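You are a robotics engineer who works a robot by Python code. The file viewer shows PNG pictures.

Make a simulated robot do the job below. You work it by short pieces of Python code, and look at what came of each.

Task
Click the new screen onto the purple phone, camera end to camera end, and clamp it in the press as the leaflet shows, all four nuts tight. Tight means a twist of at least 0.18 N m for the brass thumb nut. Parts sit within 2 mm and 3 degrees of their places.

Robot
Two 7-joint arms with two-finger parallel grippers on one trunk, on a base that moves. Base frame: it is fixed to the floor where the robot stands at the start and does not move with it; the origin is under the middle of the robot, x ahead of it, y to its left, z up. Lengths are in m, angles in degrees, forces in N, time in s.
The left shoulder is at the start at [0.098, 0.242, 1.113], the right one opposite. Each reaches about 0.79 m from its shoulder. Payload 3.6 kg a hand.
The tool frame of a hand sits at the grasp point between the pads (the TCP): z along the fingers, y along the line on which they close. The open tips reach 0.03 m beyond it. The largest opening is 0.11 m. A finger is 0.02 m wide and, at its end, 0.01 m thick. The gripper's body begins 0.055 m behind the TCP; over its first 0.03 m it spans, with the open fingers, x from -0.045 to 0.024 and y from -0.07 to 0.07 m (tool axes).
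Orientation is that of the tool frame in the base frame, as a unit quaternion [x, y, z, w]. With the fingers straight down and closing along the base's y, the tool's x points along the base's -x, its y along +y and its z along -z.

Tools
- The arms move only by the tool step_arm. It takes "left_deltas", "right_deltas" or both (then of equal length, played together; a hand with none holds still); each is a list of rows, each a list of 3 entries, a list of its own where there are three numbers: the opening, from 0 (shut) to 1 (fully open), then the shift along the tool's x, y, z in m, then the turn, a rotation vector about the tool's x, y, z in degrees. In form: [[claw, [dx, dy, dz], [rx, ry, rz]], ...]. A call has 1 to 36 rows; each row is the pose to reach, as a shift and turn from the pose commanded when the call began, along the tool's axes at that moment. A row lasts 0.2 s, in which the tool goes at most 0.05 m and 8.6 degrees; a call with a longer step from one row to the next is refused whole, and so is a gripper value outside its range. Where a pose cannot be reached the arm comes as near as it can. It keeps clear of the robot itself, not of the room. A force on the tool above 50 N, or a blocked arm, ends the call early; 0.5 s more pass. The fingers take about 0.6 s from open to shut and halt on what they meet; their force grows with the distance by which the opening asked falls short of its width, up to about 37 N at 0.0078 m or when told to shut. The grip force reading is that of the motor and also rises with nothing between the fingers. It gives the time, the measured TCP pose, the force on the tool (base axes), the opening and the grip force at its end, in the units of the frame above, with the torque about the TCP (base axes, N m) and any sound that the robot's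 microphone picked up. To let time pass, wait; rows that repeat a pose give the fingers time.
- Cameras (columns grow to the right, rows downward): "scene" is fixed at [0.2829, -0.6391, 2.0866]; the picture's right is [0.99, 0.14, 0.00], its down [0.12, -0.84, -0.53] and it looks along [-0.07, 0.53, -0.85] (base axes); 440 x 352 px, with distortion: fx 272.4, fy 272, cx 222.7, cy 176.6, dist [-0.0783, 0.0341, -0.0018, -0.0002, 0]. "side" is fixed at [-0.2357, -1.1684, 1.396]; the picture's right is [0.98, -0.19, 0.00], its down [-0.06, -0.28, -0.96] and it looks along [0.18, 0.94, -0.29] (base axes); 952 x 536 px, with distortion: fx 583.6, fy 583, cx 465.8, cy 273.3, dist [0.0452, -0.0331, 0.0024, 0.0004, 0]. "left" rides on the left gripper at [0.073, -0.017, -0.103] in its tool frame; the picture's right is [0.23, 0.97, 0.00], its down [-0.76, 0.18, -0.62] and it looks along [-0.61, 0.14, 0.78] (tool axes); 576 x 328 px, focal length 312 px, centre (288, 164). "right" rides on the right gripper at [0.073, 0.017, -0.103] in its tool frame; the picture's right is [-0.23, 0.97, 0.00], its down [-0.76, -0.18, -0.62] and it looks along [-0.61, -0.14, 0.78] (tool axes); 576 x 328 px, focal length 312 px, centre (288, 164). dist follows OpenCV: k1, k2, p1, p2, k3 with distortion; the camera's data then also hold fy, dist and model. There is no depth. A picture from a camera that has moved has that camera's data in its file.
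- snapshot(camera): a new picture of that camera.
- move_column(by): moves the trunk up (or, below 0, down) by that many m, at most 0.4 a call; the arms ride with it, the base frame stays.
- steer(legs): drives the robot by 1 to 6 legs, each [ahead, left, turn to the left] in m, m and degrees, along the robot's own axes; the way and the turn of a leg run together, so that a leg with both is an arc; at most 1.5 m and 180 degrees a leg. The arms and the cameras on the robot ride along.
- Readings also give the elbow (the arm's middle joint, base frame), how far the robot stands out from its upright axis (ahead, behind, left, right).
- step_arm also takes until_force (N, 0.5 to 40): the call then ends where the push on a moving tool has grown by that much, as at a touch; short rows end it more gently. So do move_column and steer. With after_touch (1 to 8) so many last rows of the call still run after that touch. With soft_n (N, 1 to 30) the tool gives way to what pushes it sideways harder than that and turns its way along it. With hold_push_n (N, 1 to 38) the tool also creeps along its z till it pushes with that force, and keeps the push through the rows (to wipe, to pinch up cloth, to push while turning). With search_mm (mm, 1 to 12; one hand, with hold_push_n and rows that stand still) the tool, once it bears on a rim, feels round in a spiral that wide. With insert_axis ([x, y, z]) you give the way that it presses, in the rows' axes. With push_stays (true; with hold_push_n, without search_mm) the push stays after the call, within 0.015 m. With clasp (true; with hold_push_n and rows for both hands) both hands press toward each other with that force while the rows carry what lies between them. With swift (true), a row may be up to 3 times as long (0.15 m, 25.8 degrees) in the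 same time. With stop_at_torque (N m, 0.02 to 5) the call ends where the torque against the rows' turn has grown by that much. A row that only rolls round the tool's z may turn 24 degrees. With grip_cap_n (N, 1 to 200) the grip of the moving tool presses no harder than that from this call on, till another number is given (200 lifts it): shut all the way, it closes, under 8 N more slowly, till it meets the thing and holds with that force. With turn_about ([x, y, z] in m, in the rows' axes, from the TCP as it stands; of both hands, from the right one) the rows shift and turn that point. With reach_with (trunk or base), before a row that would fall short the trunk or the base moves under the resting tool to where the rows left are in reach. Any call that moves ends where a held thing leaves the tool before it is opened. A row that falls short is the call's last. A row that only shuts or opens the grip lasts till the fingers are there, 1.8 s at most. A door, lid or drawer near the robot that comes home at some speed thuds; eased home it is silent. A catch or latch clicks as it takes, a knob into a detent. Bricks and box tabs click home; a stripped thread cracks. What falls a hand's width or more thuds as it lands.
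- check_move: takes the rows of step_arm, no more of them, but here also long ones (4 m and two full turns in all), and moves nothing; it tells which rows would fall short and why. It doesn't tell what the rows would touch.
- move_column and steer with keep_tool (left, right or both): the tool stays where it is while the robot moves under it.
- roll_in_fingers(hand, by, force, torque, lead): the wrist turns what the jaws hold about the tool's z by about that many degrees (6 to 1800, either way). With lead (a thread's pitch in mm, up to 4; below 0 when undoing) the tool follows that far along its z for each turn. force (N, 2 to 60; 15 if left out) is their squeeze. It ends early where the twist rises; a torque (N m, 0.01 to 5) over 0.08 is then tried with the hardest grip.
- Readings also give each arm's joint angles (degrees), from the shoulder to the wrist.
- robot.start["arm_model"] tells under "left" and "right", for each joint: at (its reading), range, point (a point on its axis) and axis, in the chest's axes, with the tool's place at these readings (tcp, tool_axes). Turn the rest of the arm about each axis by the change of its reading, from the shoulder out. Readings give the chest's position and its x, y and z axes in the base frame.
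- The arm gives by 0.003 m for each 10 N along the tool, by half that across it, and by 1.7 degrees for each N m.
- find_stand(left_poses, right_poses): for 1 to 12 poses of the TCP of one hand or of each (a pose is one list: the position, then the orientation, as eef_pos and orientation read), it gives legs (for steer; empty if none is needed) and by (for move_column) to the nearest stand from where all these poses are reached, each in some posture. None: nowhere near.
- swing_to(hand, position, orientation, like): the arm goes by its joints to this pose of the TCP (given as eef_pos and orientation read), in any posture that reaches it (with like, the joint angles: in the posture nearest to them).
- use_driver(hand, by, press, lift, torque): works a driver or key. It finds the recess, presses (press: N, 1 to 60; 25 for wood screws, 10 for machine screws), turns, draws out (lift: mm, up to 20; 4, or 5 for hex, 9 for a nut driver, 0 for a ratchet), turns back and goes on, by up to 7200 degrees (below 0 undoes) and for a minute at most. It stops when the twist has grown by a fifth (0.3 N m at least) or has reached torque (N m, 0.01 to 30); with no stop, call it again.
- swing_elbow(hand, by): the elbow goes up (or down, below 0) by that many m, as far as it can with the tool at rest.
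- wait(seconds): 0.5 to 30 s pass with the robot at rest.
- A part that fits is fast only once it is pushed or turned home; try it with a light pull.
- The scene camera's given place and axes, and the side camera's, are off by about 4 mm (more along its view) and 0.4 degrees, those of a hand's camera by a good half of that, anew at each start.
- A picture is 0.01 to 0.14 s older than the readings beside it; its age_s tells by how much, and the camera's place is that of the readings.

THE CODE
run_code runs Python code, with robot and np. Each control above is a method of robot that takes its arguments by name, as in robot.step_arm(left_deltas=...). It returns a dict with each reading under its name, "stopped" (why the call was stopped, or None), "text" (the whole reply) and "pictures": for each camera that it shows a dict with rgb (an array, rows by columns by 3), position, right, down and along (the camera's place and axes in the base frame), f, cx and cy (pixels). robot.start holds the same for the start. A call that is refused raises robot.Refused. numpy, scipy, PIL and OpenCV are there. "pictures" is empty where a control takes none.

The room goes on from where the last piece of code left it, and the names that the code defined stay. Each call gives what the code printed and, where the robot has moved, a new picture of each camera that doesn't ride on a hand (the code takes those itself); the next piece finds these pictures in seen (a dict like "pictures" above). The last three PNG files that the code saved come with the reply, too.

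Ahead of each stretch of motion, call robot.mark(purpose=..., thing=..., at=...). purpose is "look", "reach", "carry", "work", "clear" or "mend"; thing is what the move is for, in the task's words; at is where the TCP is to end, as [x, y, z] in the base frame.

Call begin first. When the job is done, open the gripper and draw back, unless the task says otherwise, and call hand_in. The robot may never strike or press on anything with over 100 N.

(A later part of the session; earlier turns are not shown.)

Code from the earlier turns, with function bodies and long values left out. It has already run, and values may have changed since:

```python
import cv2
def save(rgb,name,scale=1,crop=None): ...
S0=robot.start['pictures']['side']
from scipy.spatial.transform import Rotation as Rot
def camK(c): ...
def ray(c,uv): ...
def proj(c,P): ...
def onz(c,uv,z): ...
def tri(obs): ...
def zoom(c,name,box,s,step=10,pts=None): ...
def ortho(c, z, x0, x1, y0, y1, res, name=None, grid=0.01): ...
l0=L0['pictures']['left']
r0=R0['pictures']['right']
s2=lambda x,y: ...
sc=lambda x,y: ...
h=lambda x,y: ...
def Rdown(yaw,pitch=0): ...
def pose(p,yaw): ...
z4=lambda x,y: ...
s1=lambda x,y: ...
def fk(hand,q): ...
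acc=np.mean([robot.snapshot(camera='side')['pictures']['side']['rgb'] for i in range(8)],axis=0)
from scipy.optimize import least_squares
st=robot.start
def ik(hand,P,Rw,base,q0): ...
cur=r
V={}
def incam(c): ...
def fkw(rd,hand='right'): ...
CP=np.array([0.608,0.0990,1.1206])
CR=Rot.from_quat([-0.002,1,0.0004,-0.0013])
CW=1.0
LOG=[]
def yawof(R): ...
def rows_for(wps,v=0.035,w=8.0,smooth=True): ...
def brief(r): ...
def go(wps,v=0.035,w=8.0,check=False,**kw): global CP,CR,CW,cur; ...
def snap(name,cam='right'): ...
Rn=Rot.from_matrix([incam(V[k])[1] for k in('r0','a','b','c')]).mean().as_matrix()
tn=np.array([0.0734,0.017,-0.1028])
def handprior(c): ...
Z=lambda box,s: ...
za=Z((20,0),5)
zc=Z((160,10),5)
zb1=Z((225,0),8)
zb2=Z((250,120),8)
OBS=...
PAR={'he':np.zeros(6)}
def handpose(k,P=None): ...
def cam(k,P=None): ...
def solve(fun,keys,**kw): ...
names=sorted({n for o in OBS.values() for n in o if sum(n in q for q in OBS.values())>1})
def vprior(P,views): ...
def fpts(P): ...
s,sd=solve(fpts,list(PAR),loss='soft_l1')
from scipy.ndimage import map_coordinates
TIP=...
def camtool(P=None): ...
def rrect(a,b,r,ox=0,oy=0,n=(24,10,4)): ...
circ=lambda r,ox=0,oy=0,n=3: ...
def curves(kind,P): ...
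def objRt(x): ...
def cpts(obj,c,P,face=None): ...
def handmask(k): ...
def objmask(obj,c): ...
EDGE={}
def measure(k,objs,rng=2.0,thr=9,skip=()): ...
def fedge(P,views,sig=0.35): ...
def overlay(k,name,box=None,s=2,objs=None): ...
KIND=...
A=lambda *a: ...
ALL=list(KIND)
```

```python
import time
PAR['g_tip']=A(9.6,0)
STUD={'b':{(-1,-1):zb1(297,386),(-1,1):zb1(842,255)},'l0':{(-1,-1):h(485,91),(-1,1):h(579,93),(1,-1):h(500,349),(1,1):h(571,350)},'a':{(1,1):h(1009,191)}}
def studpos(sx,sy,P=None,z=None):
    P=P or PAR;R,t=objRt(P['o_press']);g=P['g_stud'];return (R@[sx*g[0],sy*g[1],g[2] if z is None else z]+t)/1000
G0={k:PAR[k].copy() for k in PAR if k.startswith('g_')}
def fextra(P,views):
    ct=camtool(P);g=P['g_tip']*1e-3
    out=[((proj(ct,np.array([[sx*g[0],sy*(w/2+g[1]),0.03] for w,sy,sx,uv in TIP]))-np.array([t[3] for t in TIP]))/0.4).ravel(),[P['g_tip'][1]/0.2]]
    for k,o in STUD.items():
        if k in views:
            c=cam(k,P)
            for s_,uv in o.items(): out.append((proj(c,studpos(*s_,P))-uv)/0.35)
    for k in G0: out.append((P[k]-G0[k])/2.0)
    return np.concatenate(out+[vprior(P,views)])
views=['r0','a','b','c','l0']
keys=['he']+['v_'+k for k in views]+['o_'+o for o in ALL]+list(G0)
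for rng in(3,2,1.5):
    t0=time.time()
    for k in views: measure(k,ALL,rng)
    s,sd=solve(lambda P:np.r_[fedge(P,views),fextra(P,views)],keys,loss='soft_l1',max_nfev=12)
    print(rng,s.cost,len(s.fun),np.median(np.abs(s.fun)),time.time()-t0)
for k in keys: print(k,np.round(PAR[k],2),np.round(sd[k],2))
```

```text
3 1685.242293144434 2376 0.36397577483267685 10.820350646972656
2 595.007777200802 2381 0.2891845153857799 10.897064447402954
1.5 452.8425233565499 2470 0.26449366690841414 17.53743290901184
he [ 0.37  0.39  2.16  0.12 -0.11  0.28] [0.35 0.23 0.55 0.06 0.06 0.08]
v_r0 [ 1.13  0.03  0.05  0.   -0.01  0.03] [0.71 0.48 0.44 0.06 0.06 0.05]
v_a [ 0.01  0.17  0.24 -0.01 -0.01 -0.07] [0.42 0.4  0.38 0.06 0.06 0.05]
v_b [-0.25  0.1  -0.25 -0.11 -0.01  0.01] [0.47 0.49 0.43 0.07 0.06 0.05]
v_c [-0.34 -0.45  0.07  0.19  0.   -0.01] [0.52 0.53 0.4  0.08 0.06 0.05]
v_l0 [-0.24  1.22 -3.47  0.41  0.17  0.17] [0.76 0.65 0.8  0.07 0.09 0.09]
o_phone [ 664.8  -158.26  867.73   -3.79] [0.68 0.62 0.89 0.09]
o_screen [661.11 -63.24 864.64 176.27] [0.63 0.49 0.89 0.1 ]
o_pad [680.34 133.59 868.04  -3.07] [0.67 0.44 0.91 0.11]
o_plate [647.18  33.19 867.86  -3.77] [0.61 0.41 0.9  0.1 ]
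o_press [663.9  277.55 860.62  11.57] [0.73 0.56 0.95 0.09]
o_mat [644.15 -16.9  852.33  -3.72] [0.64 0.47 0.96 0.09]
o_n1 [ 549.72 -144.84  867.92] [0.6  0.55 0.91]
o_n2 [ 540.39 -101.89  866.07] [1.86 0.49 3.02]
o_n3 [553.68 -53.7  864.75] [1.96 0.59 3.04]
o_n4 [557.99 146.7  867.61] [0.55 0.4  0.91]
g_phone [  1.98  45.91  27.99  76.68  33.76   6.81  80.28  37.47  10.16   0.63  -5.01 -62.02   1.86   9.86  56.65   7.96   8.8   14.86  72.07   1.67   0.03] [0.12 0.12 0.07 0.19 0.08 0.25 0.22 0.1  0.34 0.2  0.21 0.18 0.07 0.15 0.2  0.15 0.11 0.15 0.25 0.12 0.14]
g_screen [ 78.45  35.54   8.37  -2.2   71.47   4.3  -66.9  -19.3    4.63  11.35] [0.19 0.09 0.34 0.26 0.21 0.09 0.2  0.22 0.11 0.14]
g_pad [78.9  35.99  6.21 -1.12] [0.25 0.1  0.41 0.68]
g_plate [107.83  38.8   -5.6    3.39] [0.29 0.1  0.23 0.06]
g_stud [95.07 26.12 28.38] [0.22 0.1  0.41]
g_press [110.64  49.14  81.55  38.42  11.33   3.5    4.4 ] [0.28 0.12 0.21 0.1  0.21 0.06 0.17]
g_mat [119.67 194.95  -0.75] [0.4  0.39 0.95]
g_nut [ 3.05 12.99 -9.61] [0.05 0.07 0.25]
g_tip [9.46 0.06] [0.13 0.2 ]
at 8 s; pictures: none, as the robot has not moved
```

```python
def loc(k,objs,free=(),rngs=(4,2.5,1.5),skip=(),fp=None,show=True):
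    c=V[k];handprior(c);PAR.setdefault('v_'+k,np.zeros(6))
    ks=['v_'+k]+['o_'+o for o in free];P0={q:PAR[q].copy() for q in ks[1:]}
    for rng in rngs:
        measure(k,list(objs)+list(free),rng,skip=skip)
        s,sd=solve(lambda P:np.concatenate([fedge(P,[k]),P['v_'+k]/A(.6,.6,.6,.07,.07,.07)]+[(P[q]-P0[q])/(fp if fp is not None else 3) for q in P0]),ks,loss='soft_l1',max_nfev=15)
    hp,hR=handpose(k)
    if show:
        print(k,'n',len(s.fun),'med %.2f'%np.median(np.abs(s.fun)),'dv',np.round(PAR['v_'+k],2),'sd',np.round(sd['v_'+k],2))
        print('  hand',np.round(hp*1000,2),'yaw %.2f'%yawof(Rot.from_matrix(hR)),'zax',hR[:2,2],'minus cmd',np.round((hp-c['cp'])*1000,2))
        for q in ks[1:]: print('  ',q,np.round(PAR[q],2),np.round(sd[q],2))
    return hp,Rot.from_matrix(hR)
for k in 'abc':
    hp,hR=handpose(k);print((hp-V[k]['cp'])*1000,(Rot.from_matrix(hR)*V[k]['cr'].inv()).as_rotvec(degrees=True))
off=A(0,-1.5,-0.5)*1e-3
g=A(0.6648,-0.15826,0.8947)-off
wp=[(g+[-0.004,0,0.028],Rdown(-3.8),0.8),(g,Rdown(-3.8),0.8)]
go(wp,check=True,v=0.025)
robot.mark(purpose='reach',thing='purple phone',at=g.tolist())
go(wp,v=0.025)
c=snap('d');hp,hR=loc('d',ALL);overlay('d','r.png',(0,0,576,260),3)
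```

```text
[-0.3091 -0.4453  0.1114] [ 0.0152 -0.0235 -0.0873]
[ 0.7506 -0.9202 -1.5816] [-0.147  -0.1592 -0.0024]
[-0.4204 -2.297  -0.286 ] [0.2595 0.2298 0.1218]
6 every row is in reach
t 9.9 stop None pos [0.6637, -0.1576, 0.8959] fk [ 0.664  -0.1573  0.8968] cmd [ 0.6648 -0.1568  0.8952] yaw -4.01 zax [ 0.0018 -0.0061]
  F [-0.3, 0.1, -0.1] T [0.02, -0.02, 0.0] w 0.0871 gf 0.1 q [122.2, 72.5, -118.0, 114.0, -117.3, 95.0, -164.6] chest [0.2917, 0.2147, 1.117] [-0.23, 0.533]
  >> right joints allow a turn about the tool's z of: [340.0, -10.0]
d n 173 med 0.45 dv [ 0.02 -0.97 -0.03  0.16  0.07 -0.01] sd [0.05 0.04 0.06 0.04 0.06 0.03]
  hand [ 663.69 -158.29  896.09] yaw -3.91 zax [ 0.0003 -0.0024] minus cmd [-1.11 -1.53  0.89]
at 10 s; pictures: scene, side, r.png
```

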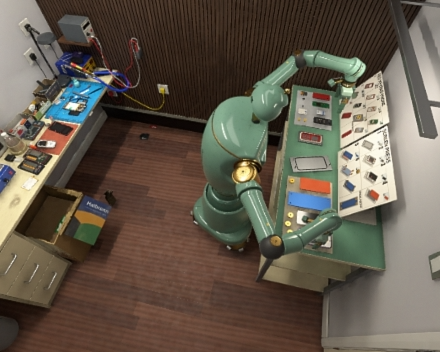

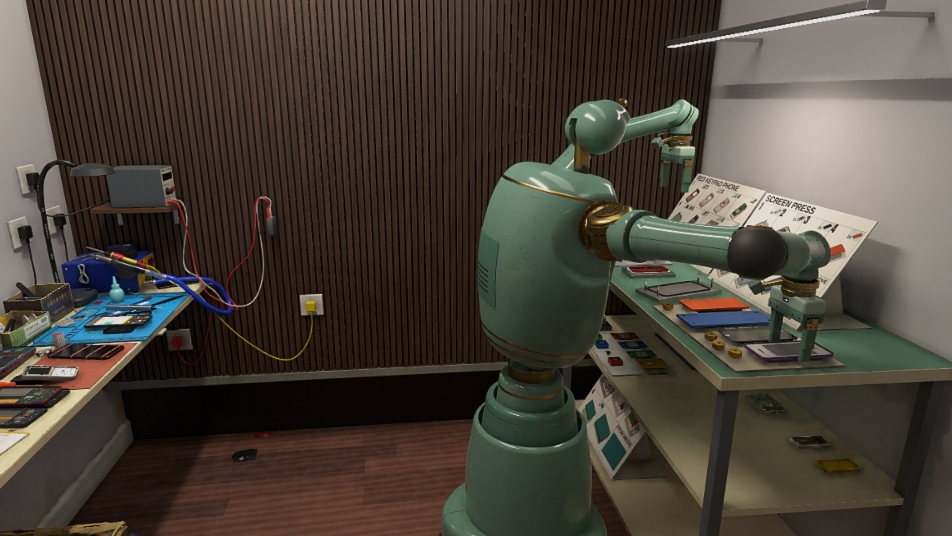

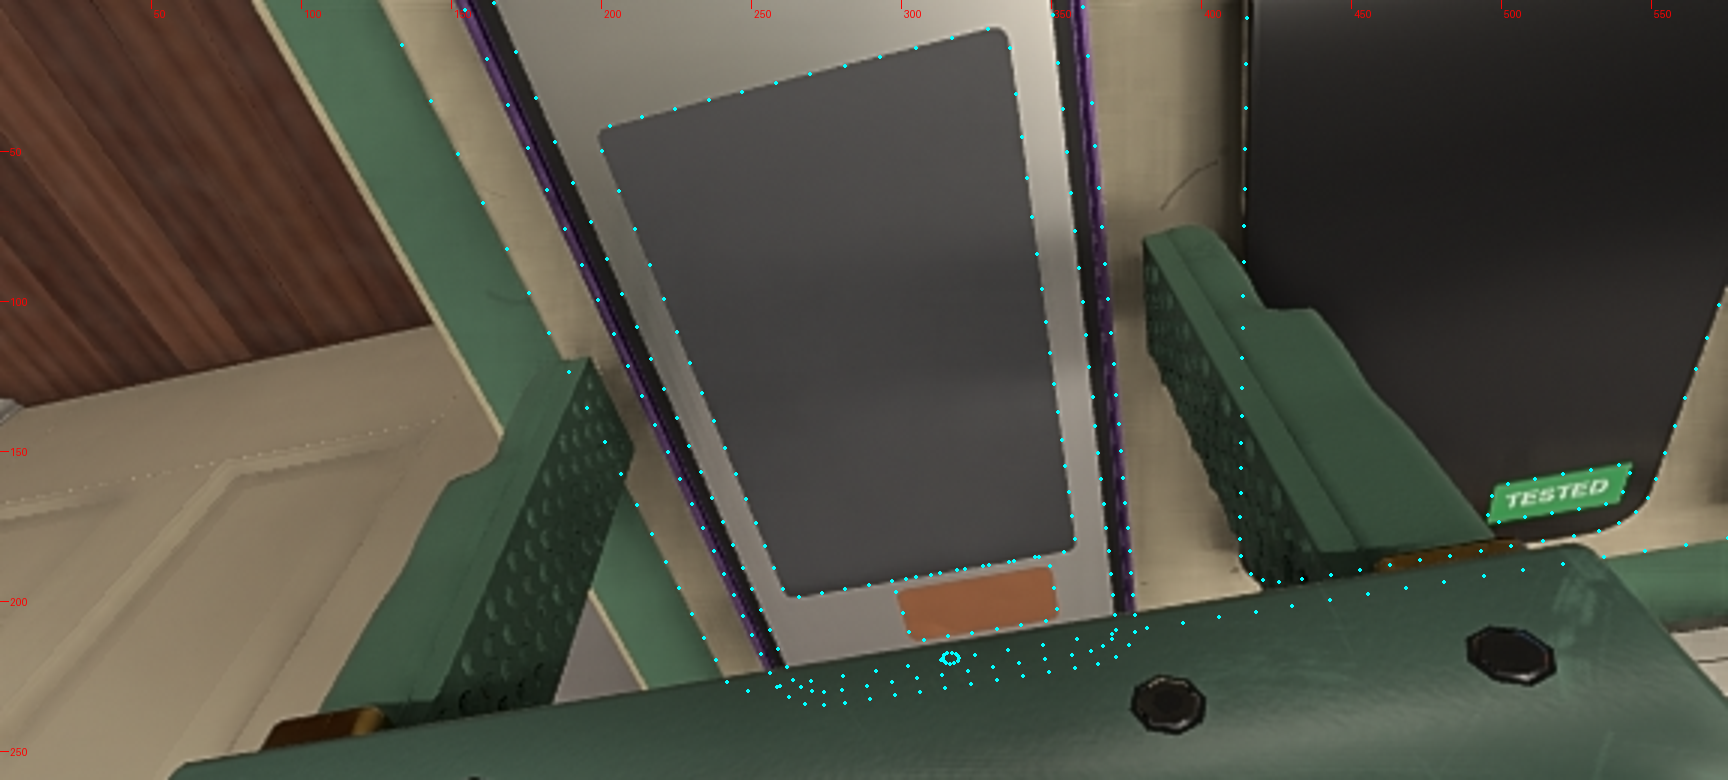

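```python
PAR['g_phone'][14]=58;PAR['g_phone'][16]=7.4
g=CP+A(1.0,0,-1.6)*1e-3
def raw(steps,**kw):
    """steps: list of (pos,Rot,claw), one per row"""
    global CP,CR,CW,cur
    rows=[[float(w),CR.inv().apply(np.array(p)-CP).tolist(),(CR.inv()*R).as_rotvec(degrees=True).tolist()] for p,R,w in steps]
    r=robot.step_arm(right_deltas=rows,**kw);cur=r
    CP=np.array(steps[-1][0],float);CR=steps[-1][1];CW=steps[-1][2]
    if r['stopped']: print('STOPPED: commanded pose needs resync')
    LOG.append(({k:x for k,x in r.items() if k!='pictures'},CP.copy(),CR));brief(r);return r
robot.mark(purpose='reach',thing='purple phone',at=g.tolist())
raw([(g,CR,0.75),(g,CR,0.0)],grip_cap_n=30)
c=snap('e');hp,hR=loc('e',[o for o in ALL if o!='phone'],['phone']);overlay('e','r.png',(0,0,576,260),3)
```

```text
t 10.8 stop None pos [0.6652, -0.1586, 0.8943] fk [ 0.6644 -0.1588  0.8951] cmd [ 0.6658 -0.1568  0.8936] yaw -4.01 zax [-0.0002 -0.006 ]
  F [-0.2, 0.6, -0.1] T [0.04, -0.04, 0.01] w 0.0746 gf 28.2 q [122.0, 72.5, -118.1, 113.7, -117.3, 94.8, -164.8] chest [0.2916, 0.2146, 1.117] [-0.23, 0.533]
  >> right joints allow a turn about the tool's z of: [340.0, -10.0]
e n 169 med 0.41 dv [ 0.15 -0.23  0.01  0.06  0.05  0.03] sd [0.21 0.14 0.11 0.09 0.06 0.05]
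  hand [ 664.56 -158.91  894.4 ] yaw -3.90 zax [-0.001  -0.0037] minus cmd [-1.24 -2.15  0.8 ]
   o_phone [ 664.48 -159.33  867.74   -3.86] [0.21 0.1  0.14 0.06]
at 11 s; pictures: scene, side, r.png
```

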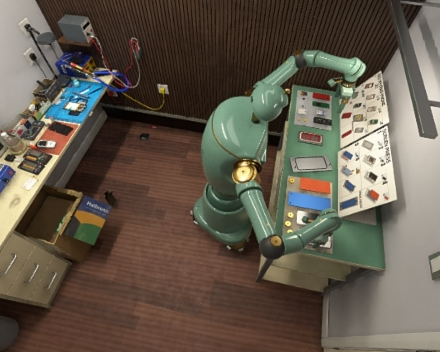

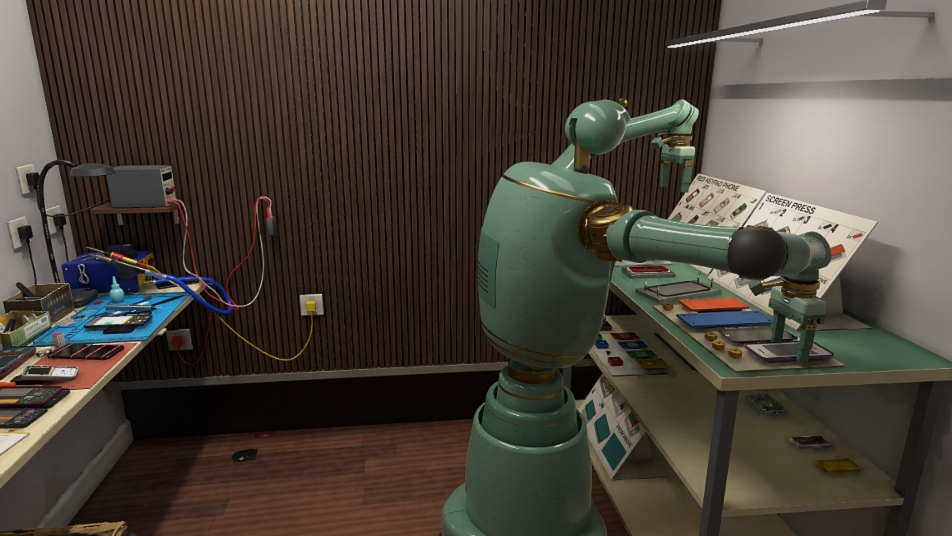

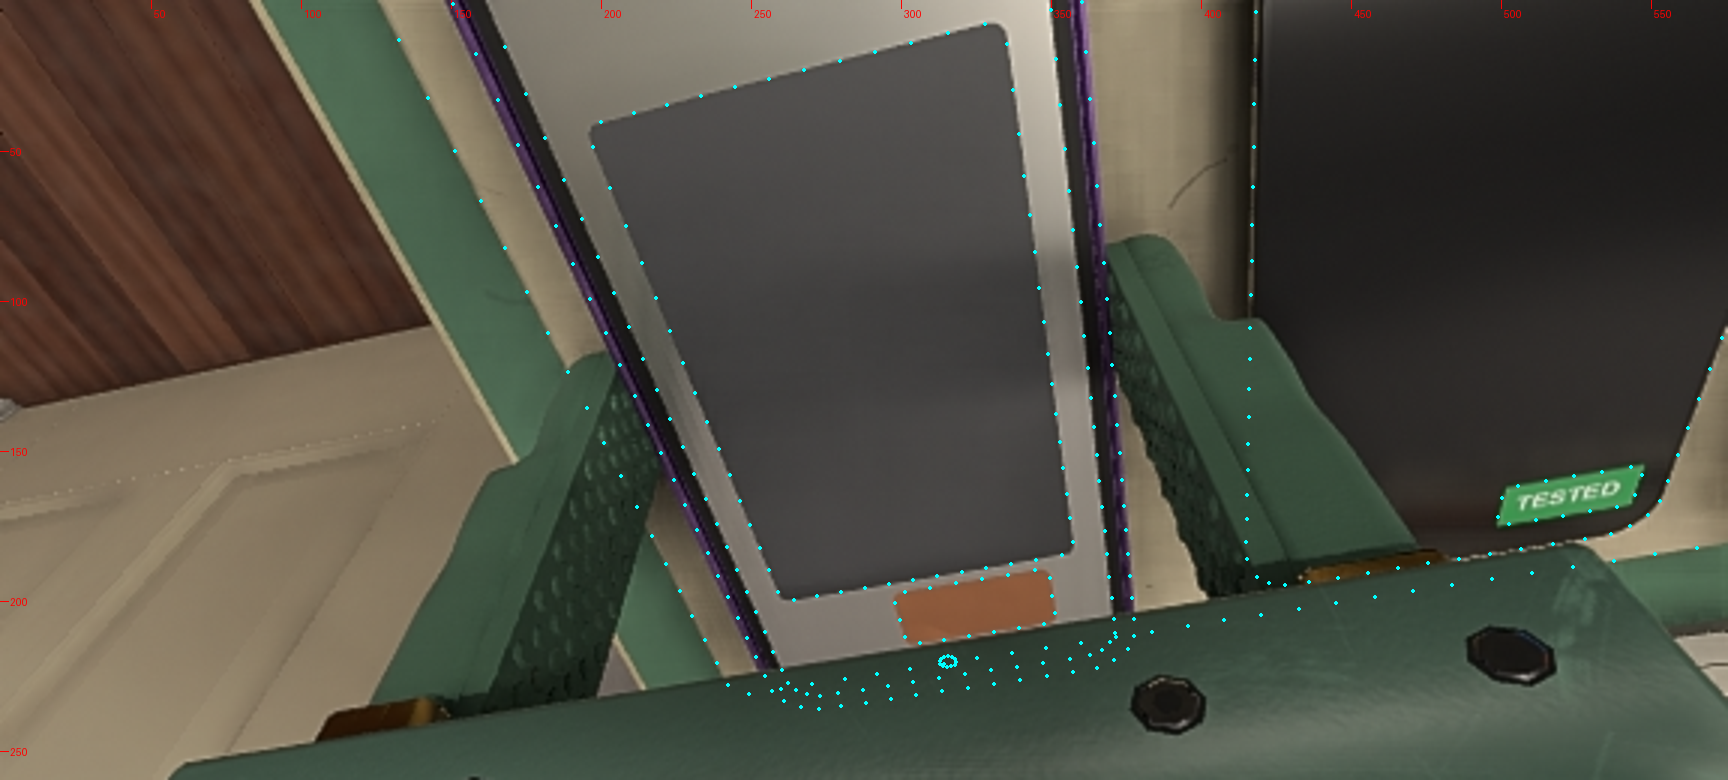

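```python
def inhand(k,o):
    hp,hR=handpose(k);R,t=objRt(PAR['o_'+o]);return hR.T@R,hR.T@(t-hp*1000)
def sethand(k,o,H):
    handprior(V[k]);PAR.setdefault('v_'+k,np.zeros(6));hp,hR=handpose(k)
    PAR['o_'+o]=np.r_[hp*1000+hR@H[1],Rot.from_matrix(hR@H[0]).as_euler('ZYX',degrees=True)]
def showH(H): print('in hand',np.round(H[1],2),np.round((Rdown(0)*Rot.from_matrix(H[0])).as_euler('ZYX',degrees=True),2))
H=inhand('e','phone');showH(H)
phone0=A(664.8,-158.26,867.73,-3.79)
g=A(0.6639,0.2790,0.928)
wp=[(CP+[0,0.002,0.03],CR,0),([0.664,-0.07,0.955],Rdown(-1),0),([0.664,0.20,0.955],Rdown(10),0),(g,Rdown(11.57),0)]
go(wp,check=True)
robot.mark(purpose='carry',thing='purple phone',at=[0.664,0.278,0.893])
go(wp)
c=snap('f');sethand('f','phone',H);hp,hR=loc('f',[o for o in ALL if o!='phone'],['phone']);showH(inhand('f','phone'));overlay('f','r.png',(0,0,576,260),3,ALL)
```

```text
in hand [ 0.03 -0.32 26.67] [ 0.05 -0.04  0.22]
15 every row is in reach
STOPPED: commanded pose needs resync
t 12.1 stop stopped in row 4 (right hand): the held thing left the tool; the commanded pose is now the measured one pos [0.6641, -0.0784, 0.9538] fk [ 0.6644 -0.0791  0.955 ] cmd [0.6639 0.279  0.928 ] yaw -1.26 zax [0.004 0.002]
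  F [-0.1, 0.2, -0.5] T [-0.04, -0.02, -0.03] w 0.0439 gf 0.0 q [125.2, 62.9, -111.0, 118.3, -113.1, 102.0, -157.1] chest [0.2914, 0.2142, 1.1171] [-0.23, 0.533]
  >> right joints allow a turn about the tool's z of: [360.0, -10.0]
  >> stopped in row 4 (right hand): the held thing left the tool; the commanded pose is now the measured one
f n 99 med 0.46 dv [ 0.34  0.17 -0.8  -0.01  0.08  0.03] sd [0.25 0.15 0.07 0.05 0.08 0.05]
  hand [664.65 -78.43 953.74] yaw -1.25 zax [0.0004 0.0013] minus cmd [   0.75 -357.43   25.74]
   o_phone [664.35 -77.34 929.39  -0.6    0.69  -1.06] [3.   0.4  0.78 0.73 2.9  3.39]
in hand [ 0.33  1.05 24.35] [ 0.65  0.72 -1.14]
at 13 s; pictures: scene, side, r.png
```

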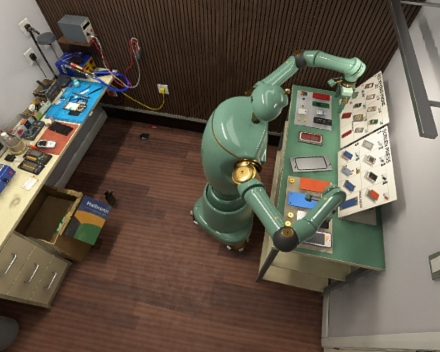

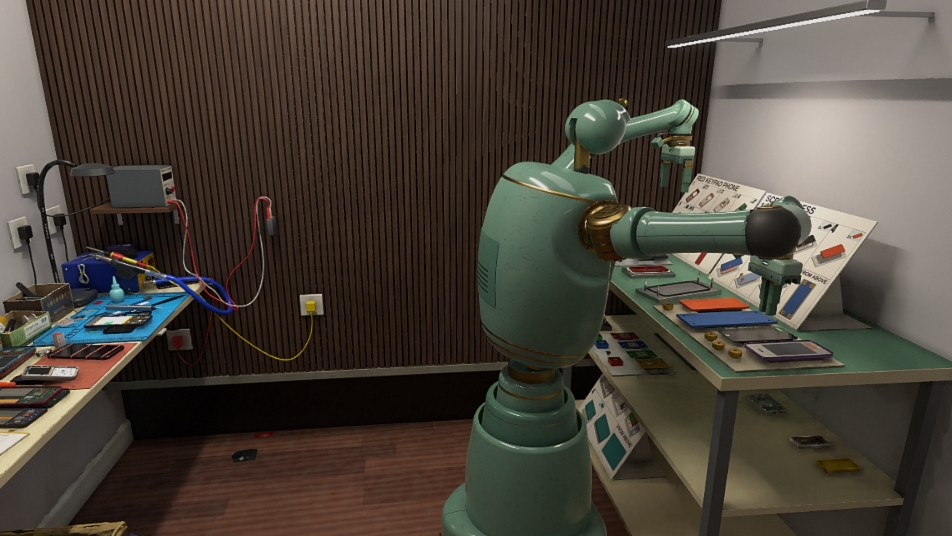

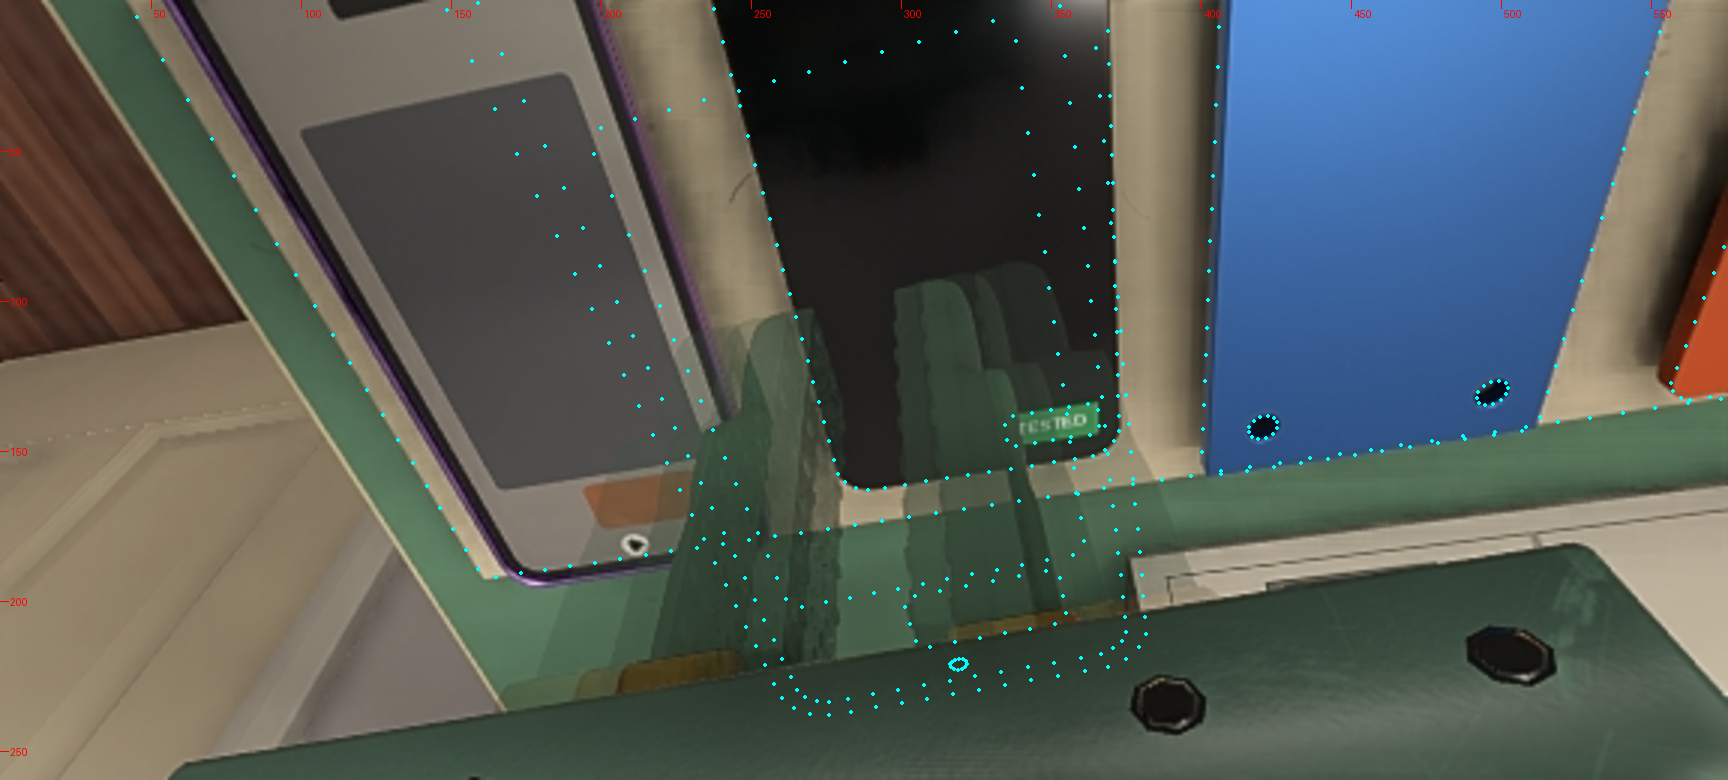

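```python
CP=np.array(cur['right_eef_pos']);CR=Rot.from_quat(cur['right_orientation']);CW=0.0
c=snap('f');c['w']=0.0;PAR['o_phone']=phone0.copy();PAR['v_f']=np.zeros(6)
hp,hR=loc('f',[o for o in ALL if o!='phone'],['phone'],rngs=(6,4,2.5,1.5),fp=10);overlay('f','r.png',(0,0,576,260),3,ALL)
CP=hp.copy();CR=hR
zoom(V['e'],'z1.png',(170,60,420,200),6)
zoom(V['f'],'z2.png',(150,0,350,200),6)
```

```text
f n 300 med 0.37 dv [ 0.68 -0.12 -0.45  0.01  0.1   0.05] sd [0.17 0.09 0.07 0.03 0.06 0.04]
  hand [664.85 -78.64 953.73] yaw -1.24 zax [-0.0009  0.002 ] minus cmd [ 0.75 -0.24 -0.07]
   o_phone [ 665.59 -156.81  867.64   -3.82] [0.16 0.09 0.16 0.07]
at 13 s; pictures: r.png, z1.png, z2.png
```

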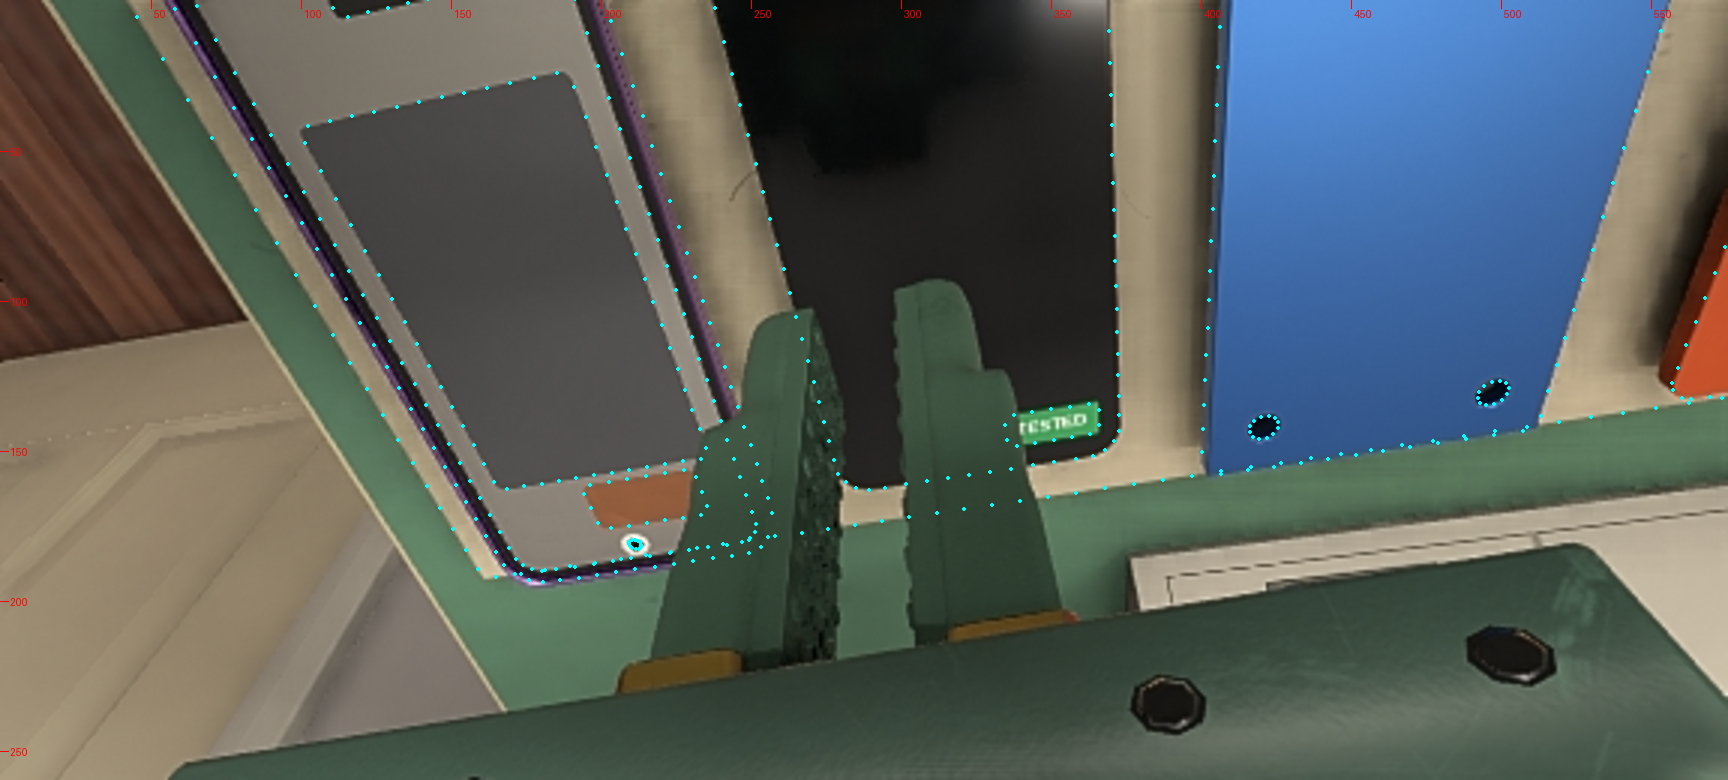

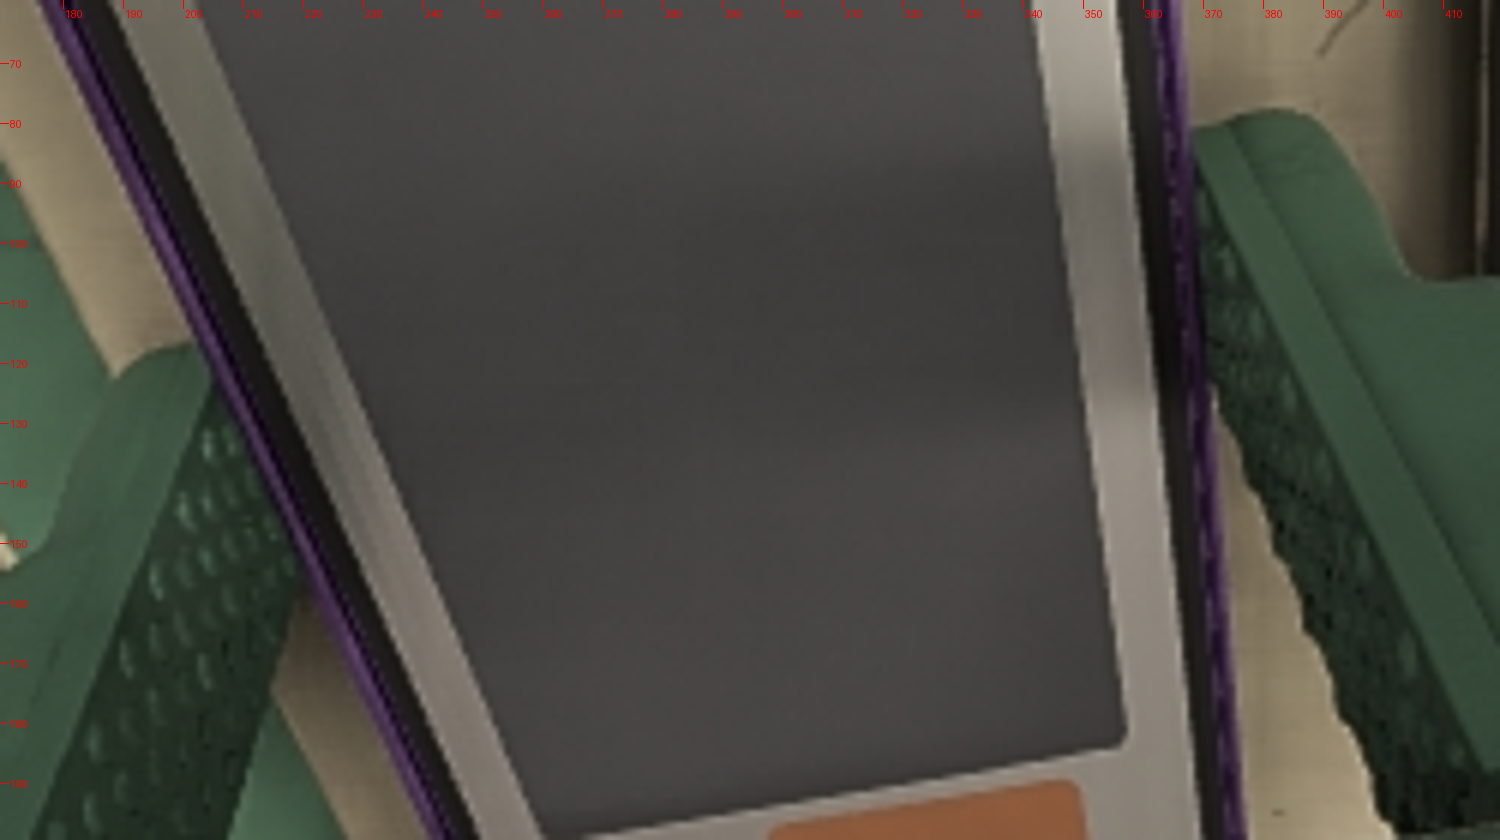

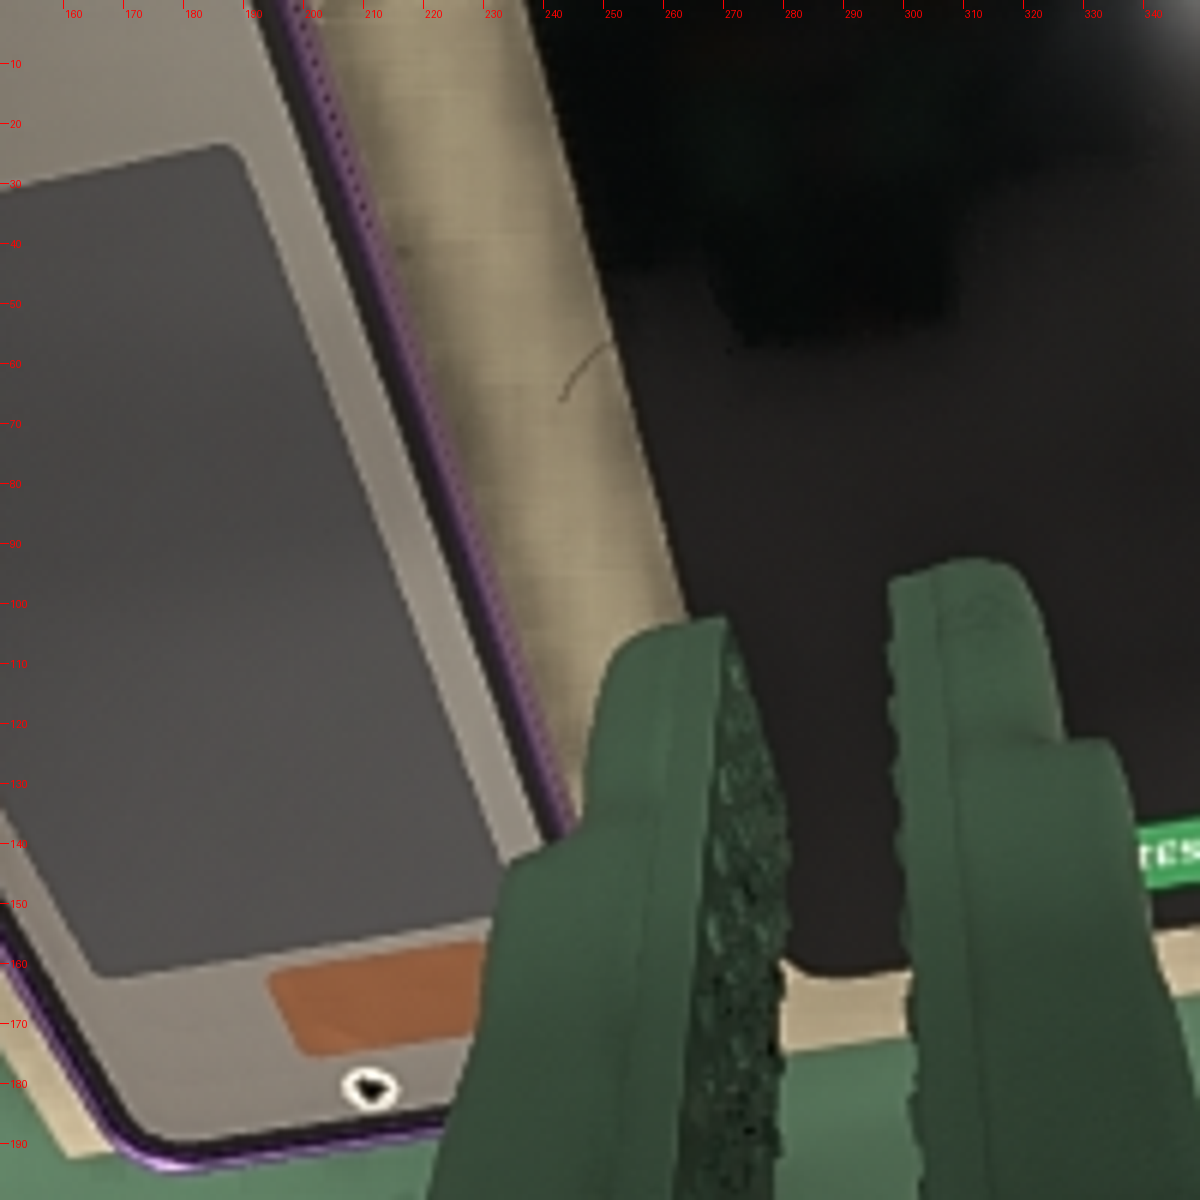

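```python
cur=robot.wait(seconds=0.5);brief(cur)
c=snap('f');w=c['w']
zf=Z((150,0),6)
for uv in(zf(725,616),zf(889,582)): print(onz(camtool(),uv,0.03)*1000)
PAR['v_f']=np.zeros(6);hp,hR=loc('f',[o for o in ALL if o!='phone'],['phone'])
zoom(V['f'],'z2.png',(240,80,340,160),12)
zoom(V['b'],'z1.png',(150,110,210,170),14)
zoom(V['b'],'z3.png',(390,60,450,120),14)
```

```text
t 13.5 stop None pos [0.665, -0.0782, 0.9534] fk [ 0.6651 -0.0786  0.9545] cmd [ 0.6648 -0.0786  0.9537] yaw -1.26 zax [-0.002  0.002]
  F [0.2, -0.2, 0.0] T [0.02, -0.01, 0.0] w 0.0003 gf 26.8 q [125.1, 62.8, -111.0, 118.1, -113.0, 102.0, -157.4] chest [0.2917, 0.2147, 1.117] [-0.23, 0.533]
  >> right_mean force: [-0.07, 0.2, 0.62]
[ 9.556  -6.5581 30.    ]
[ 9.4462  6.3835 30.    ]
f n 292 med 0.37 dv [ 0.45 -0.52  0.08  0.01  0.01 -0.01] sd [0.15 0.09 0.06 0.03 0.05 0.03]
  hand [665.17 -78.72 953.9 ] yaw -1.22 zax [-0.0026  0.002 ] minus cmd [ 0.32 -0.09  0.17]
   o_phone [ 665.65 -156.85  867.55   -3.81] [0.15 0.09 0.16 0.06]
at 14 s; pictures: scene, side, z2.png, z1.png, z3.png
```

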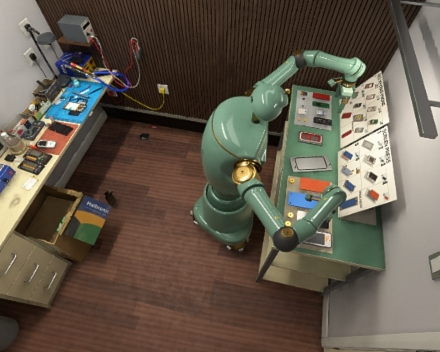

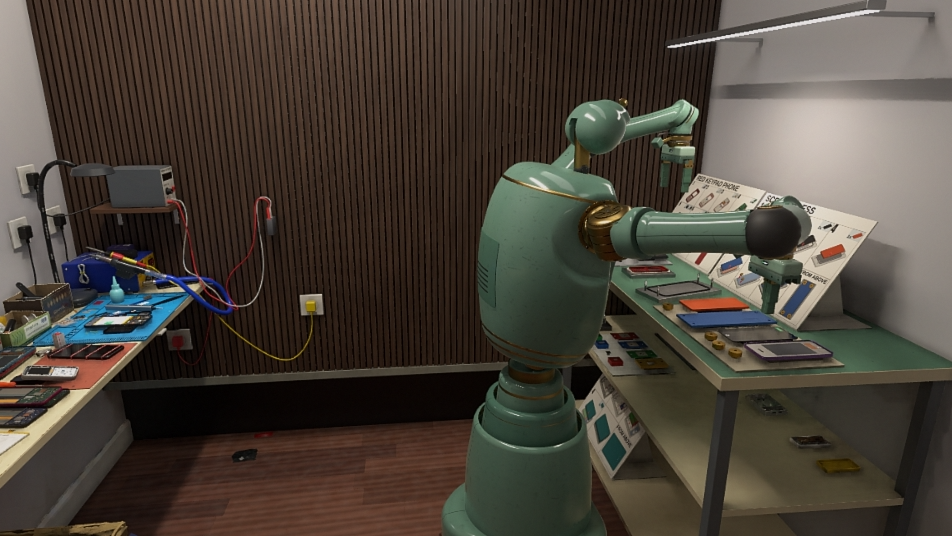

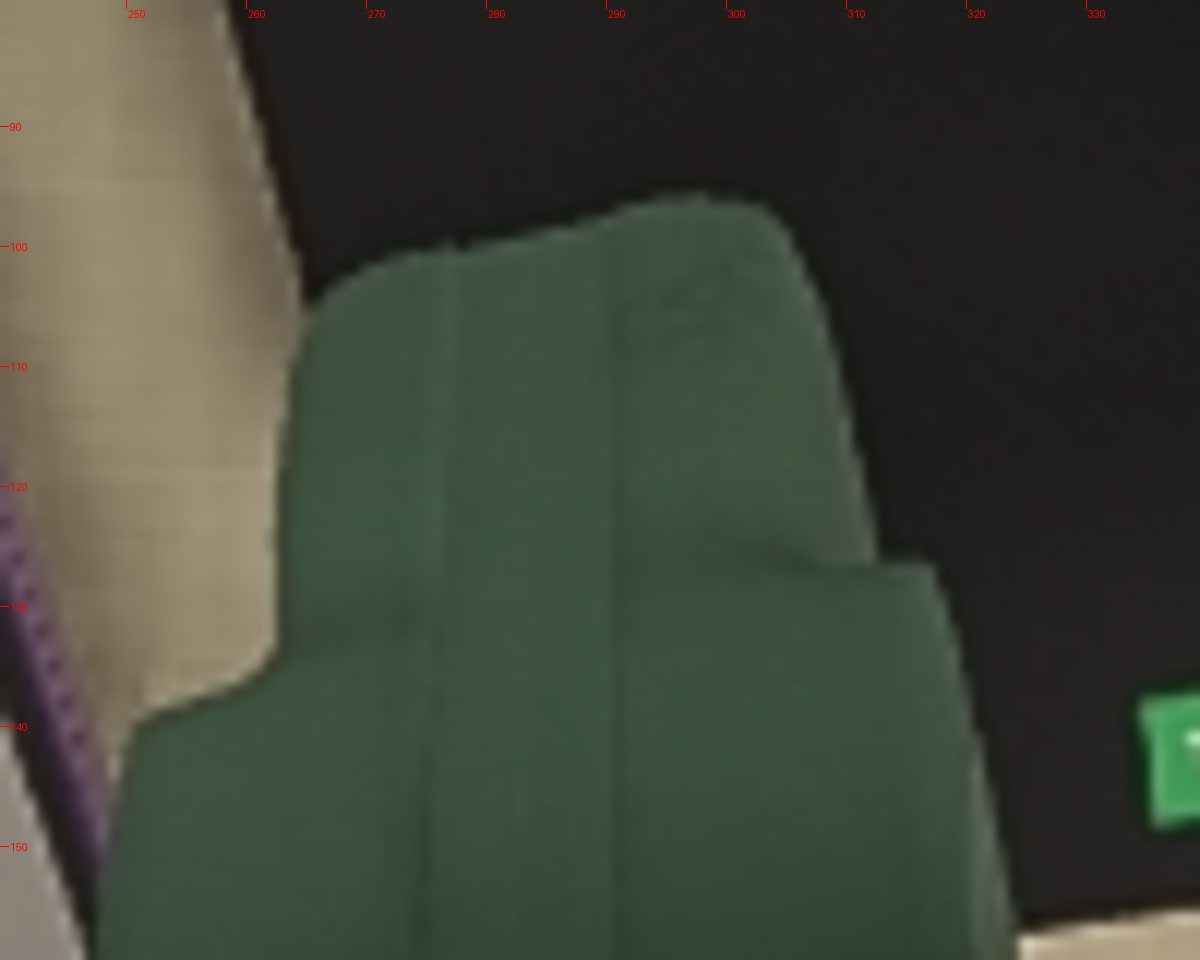

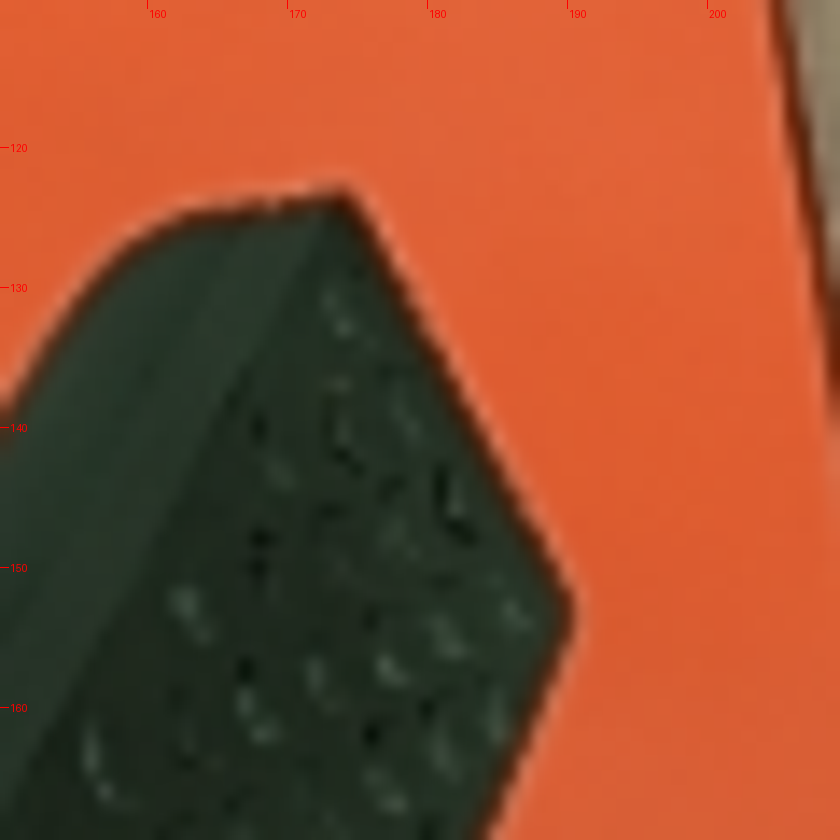

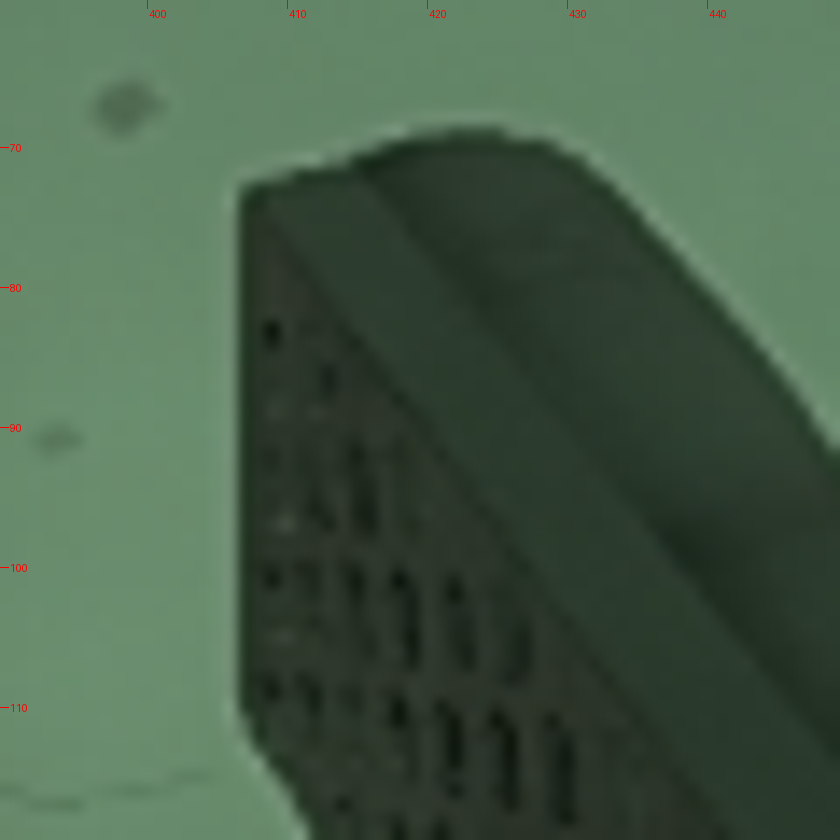

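```python
CP=hp.copy();CR=hR
g=A(0.6656,-0.1566,0.8918)
wp=[([0.6654,-0.148,0.935],Rdown(-3.5),0.8),(g+[0,0,0.018],Rdown(-3.8),0.8),(g,Rdown(-3.8),0.8)]
robot.mark(purpose='mend',thing='purple phone',at=g.tolist())
go(wp,v=0.022)
c=snap('g');hp,hR=loc('g',[o for o in ALL if o!='phone'],['phone']);showH(inhand('g','phone'));overlay('g','r.png',(0,0,576,260),3,ALL)
```

```text
t 15.4 stop None pos [0.6657, -0.1564, 0.8912] fk [ 0.6657 -0.1566  0.8926] cmd [ 0.6656 -0.1566  0.8918] yaw -3.55 zax [ 0.004  -0.0001]
  F [0.5, -1.0, -0.6] T [-0.02, 0.01, 0.0] w 0.0883 gf 0.0 q [119.2, 72.6, -115.3, 113.6, -117.9, 94.8, -165.1] chest [0.2915, 0.2146, 1.1171] [-0.23, 0.533]
  >> right joints allow a turn about the tool's z of: [340.0, -10.0]
g n 167 med 0.46 dv [ 0.05 -0.77 -0.3   0.07  0.08  0.04] sd [0.29 0.14 0.11 0.09 0.06 0.06]
  hand [ 665.67 -157.25  891.45] yaw -3.45 zax [0.0032 0.0022] minus cmd [ 0.07 -0.65 -0.35]
   o_phone [ 665.72 -156.85  867.56   -3.61] [0.29 0.1  0.13 0.07]
in hand [ 0.05  0.35 23.89] [-0.16  0.17 -0.14]
at 15 s; pictures: scene, side, r.png
```

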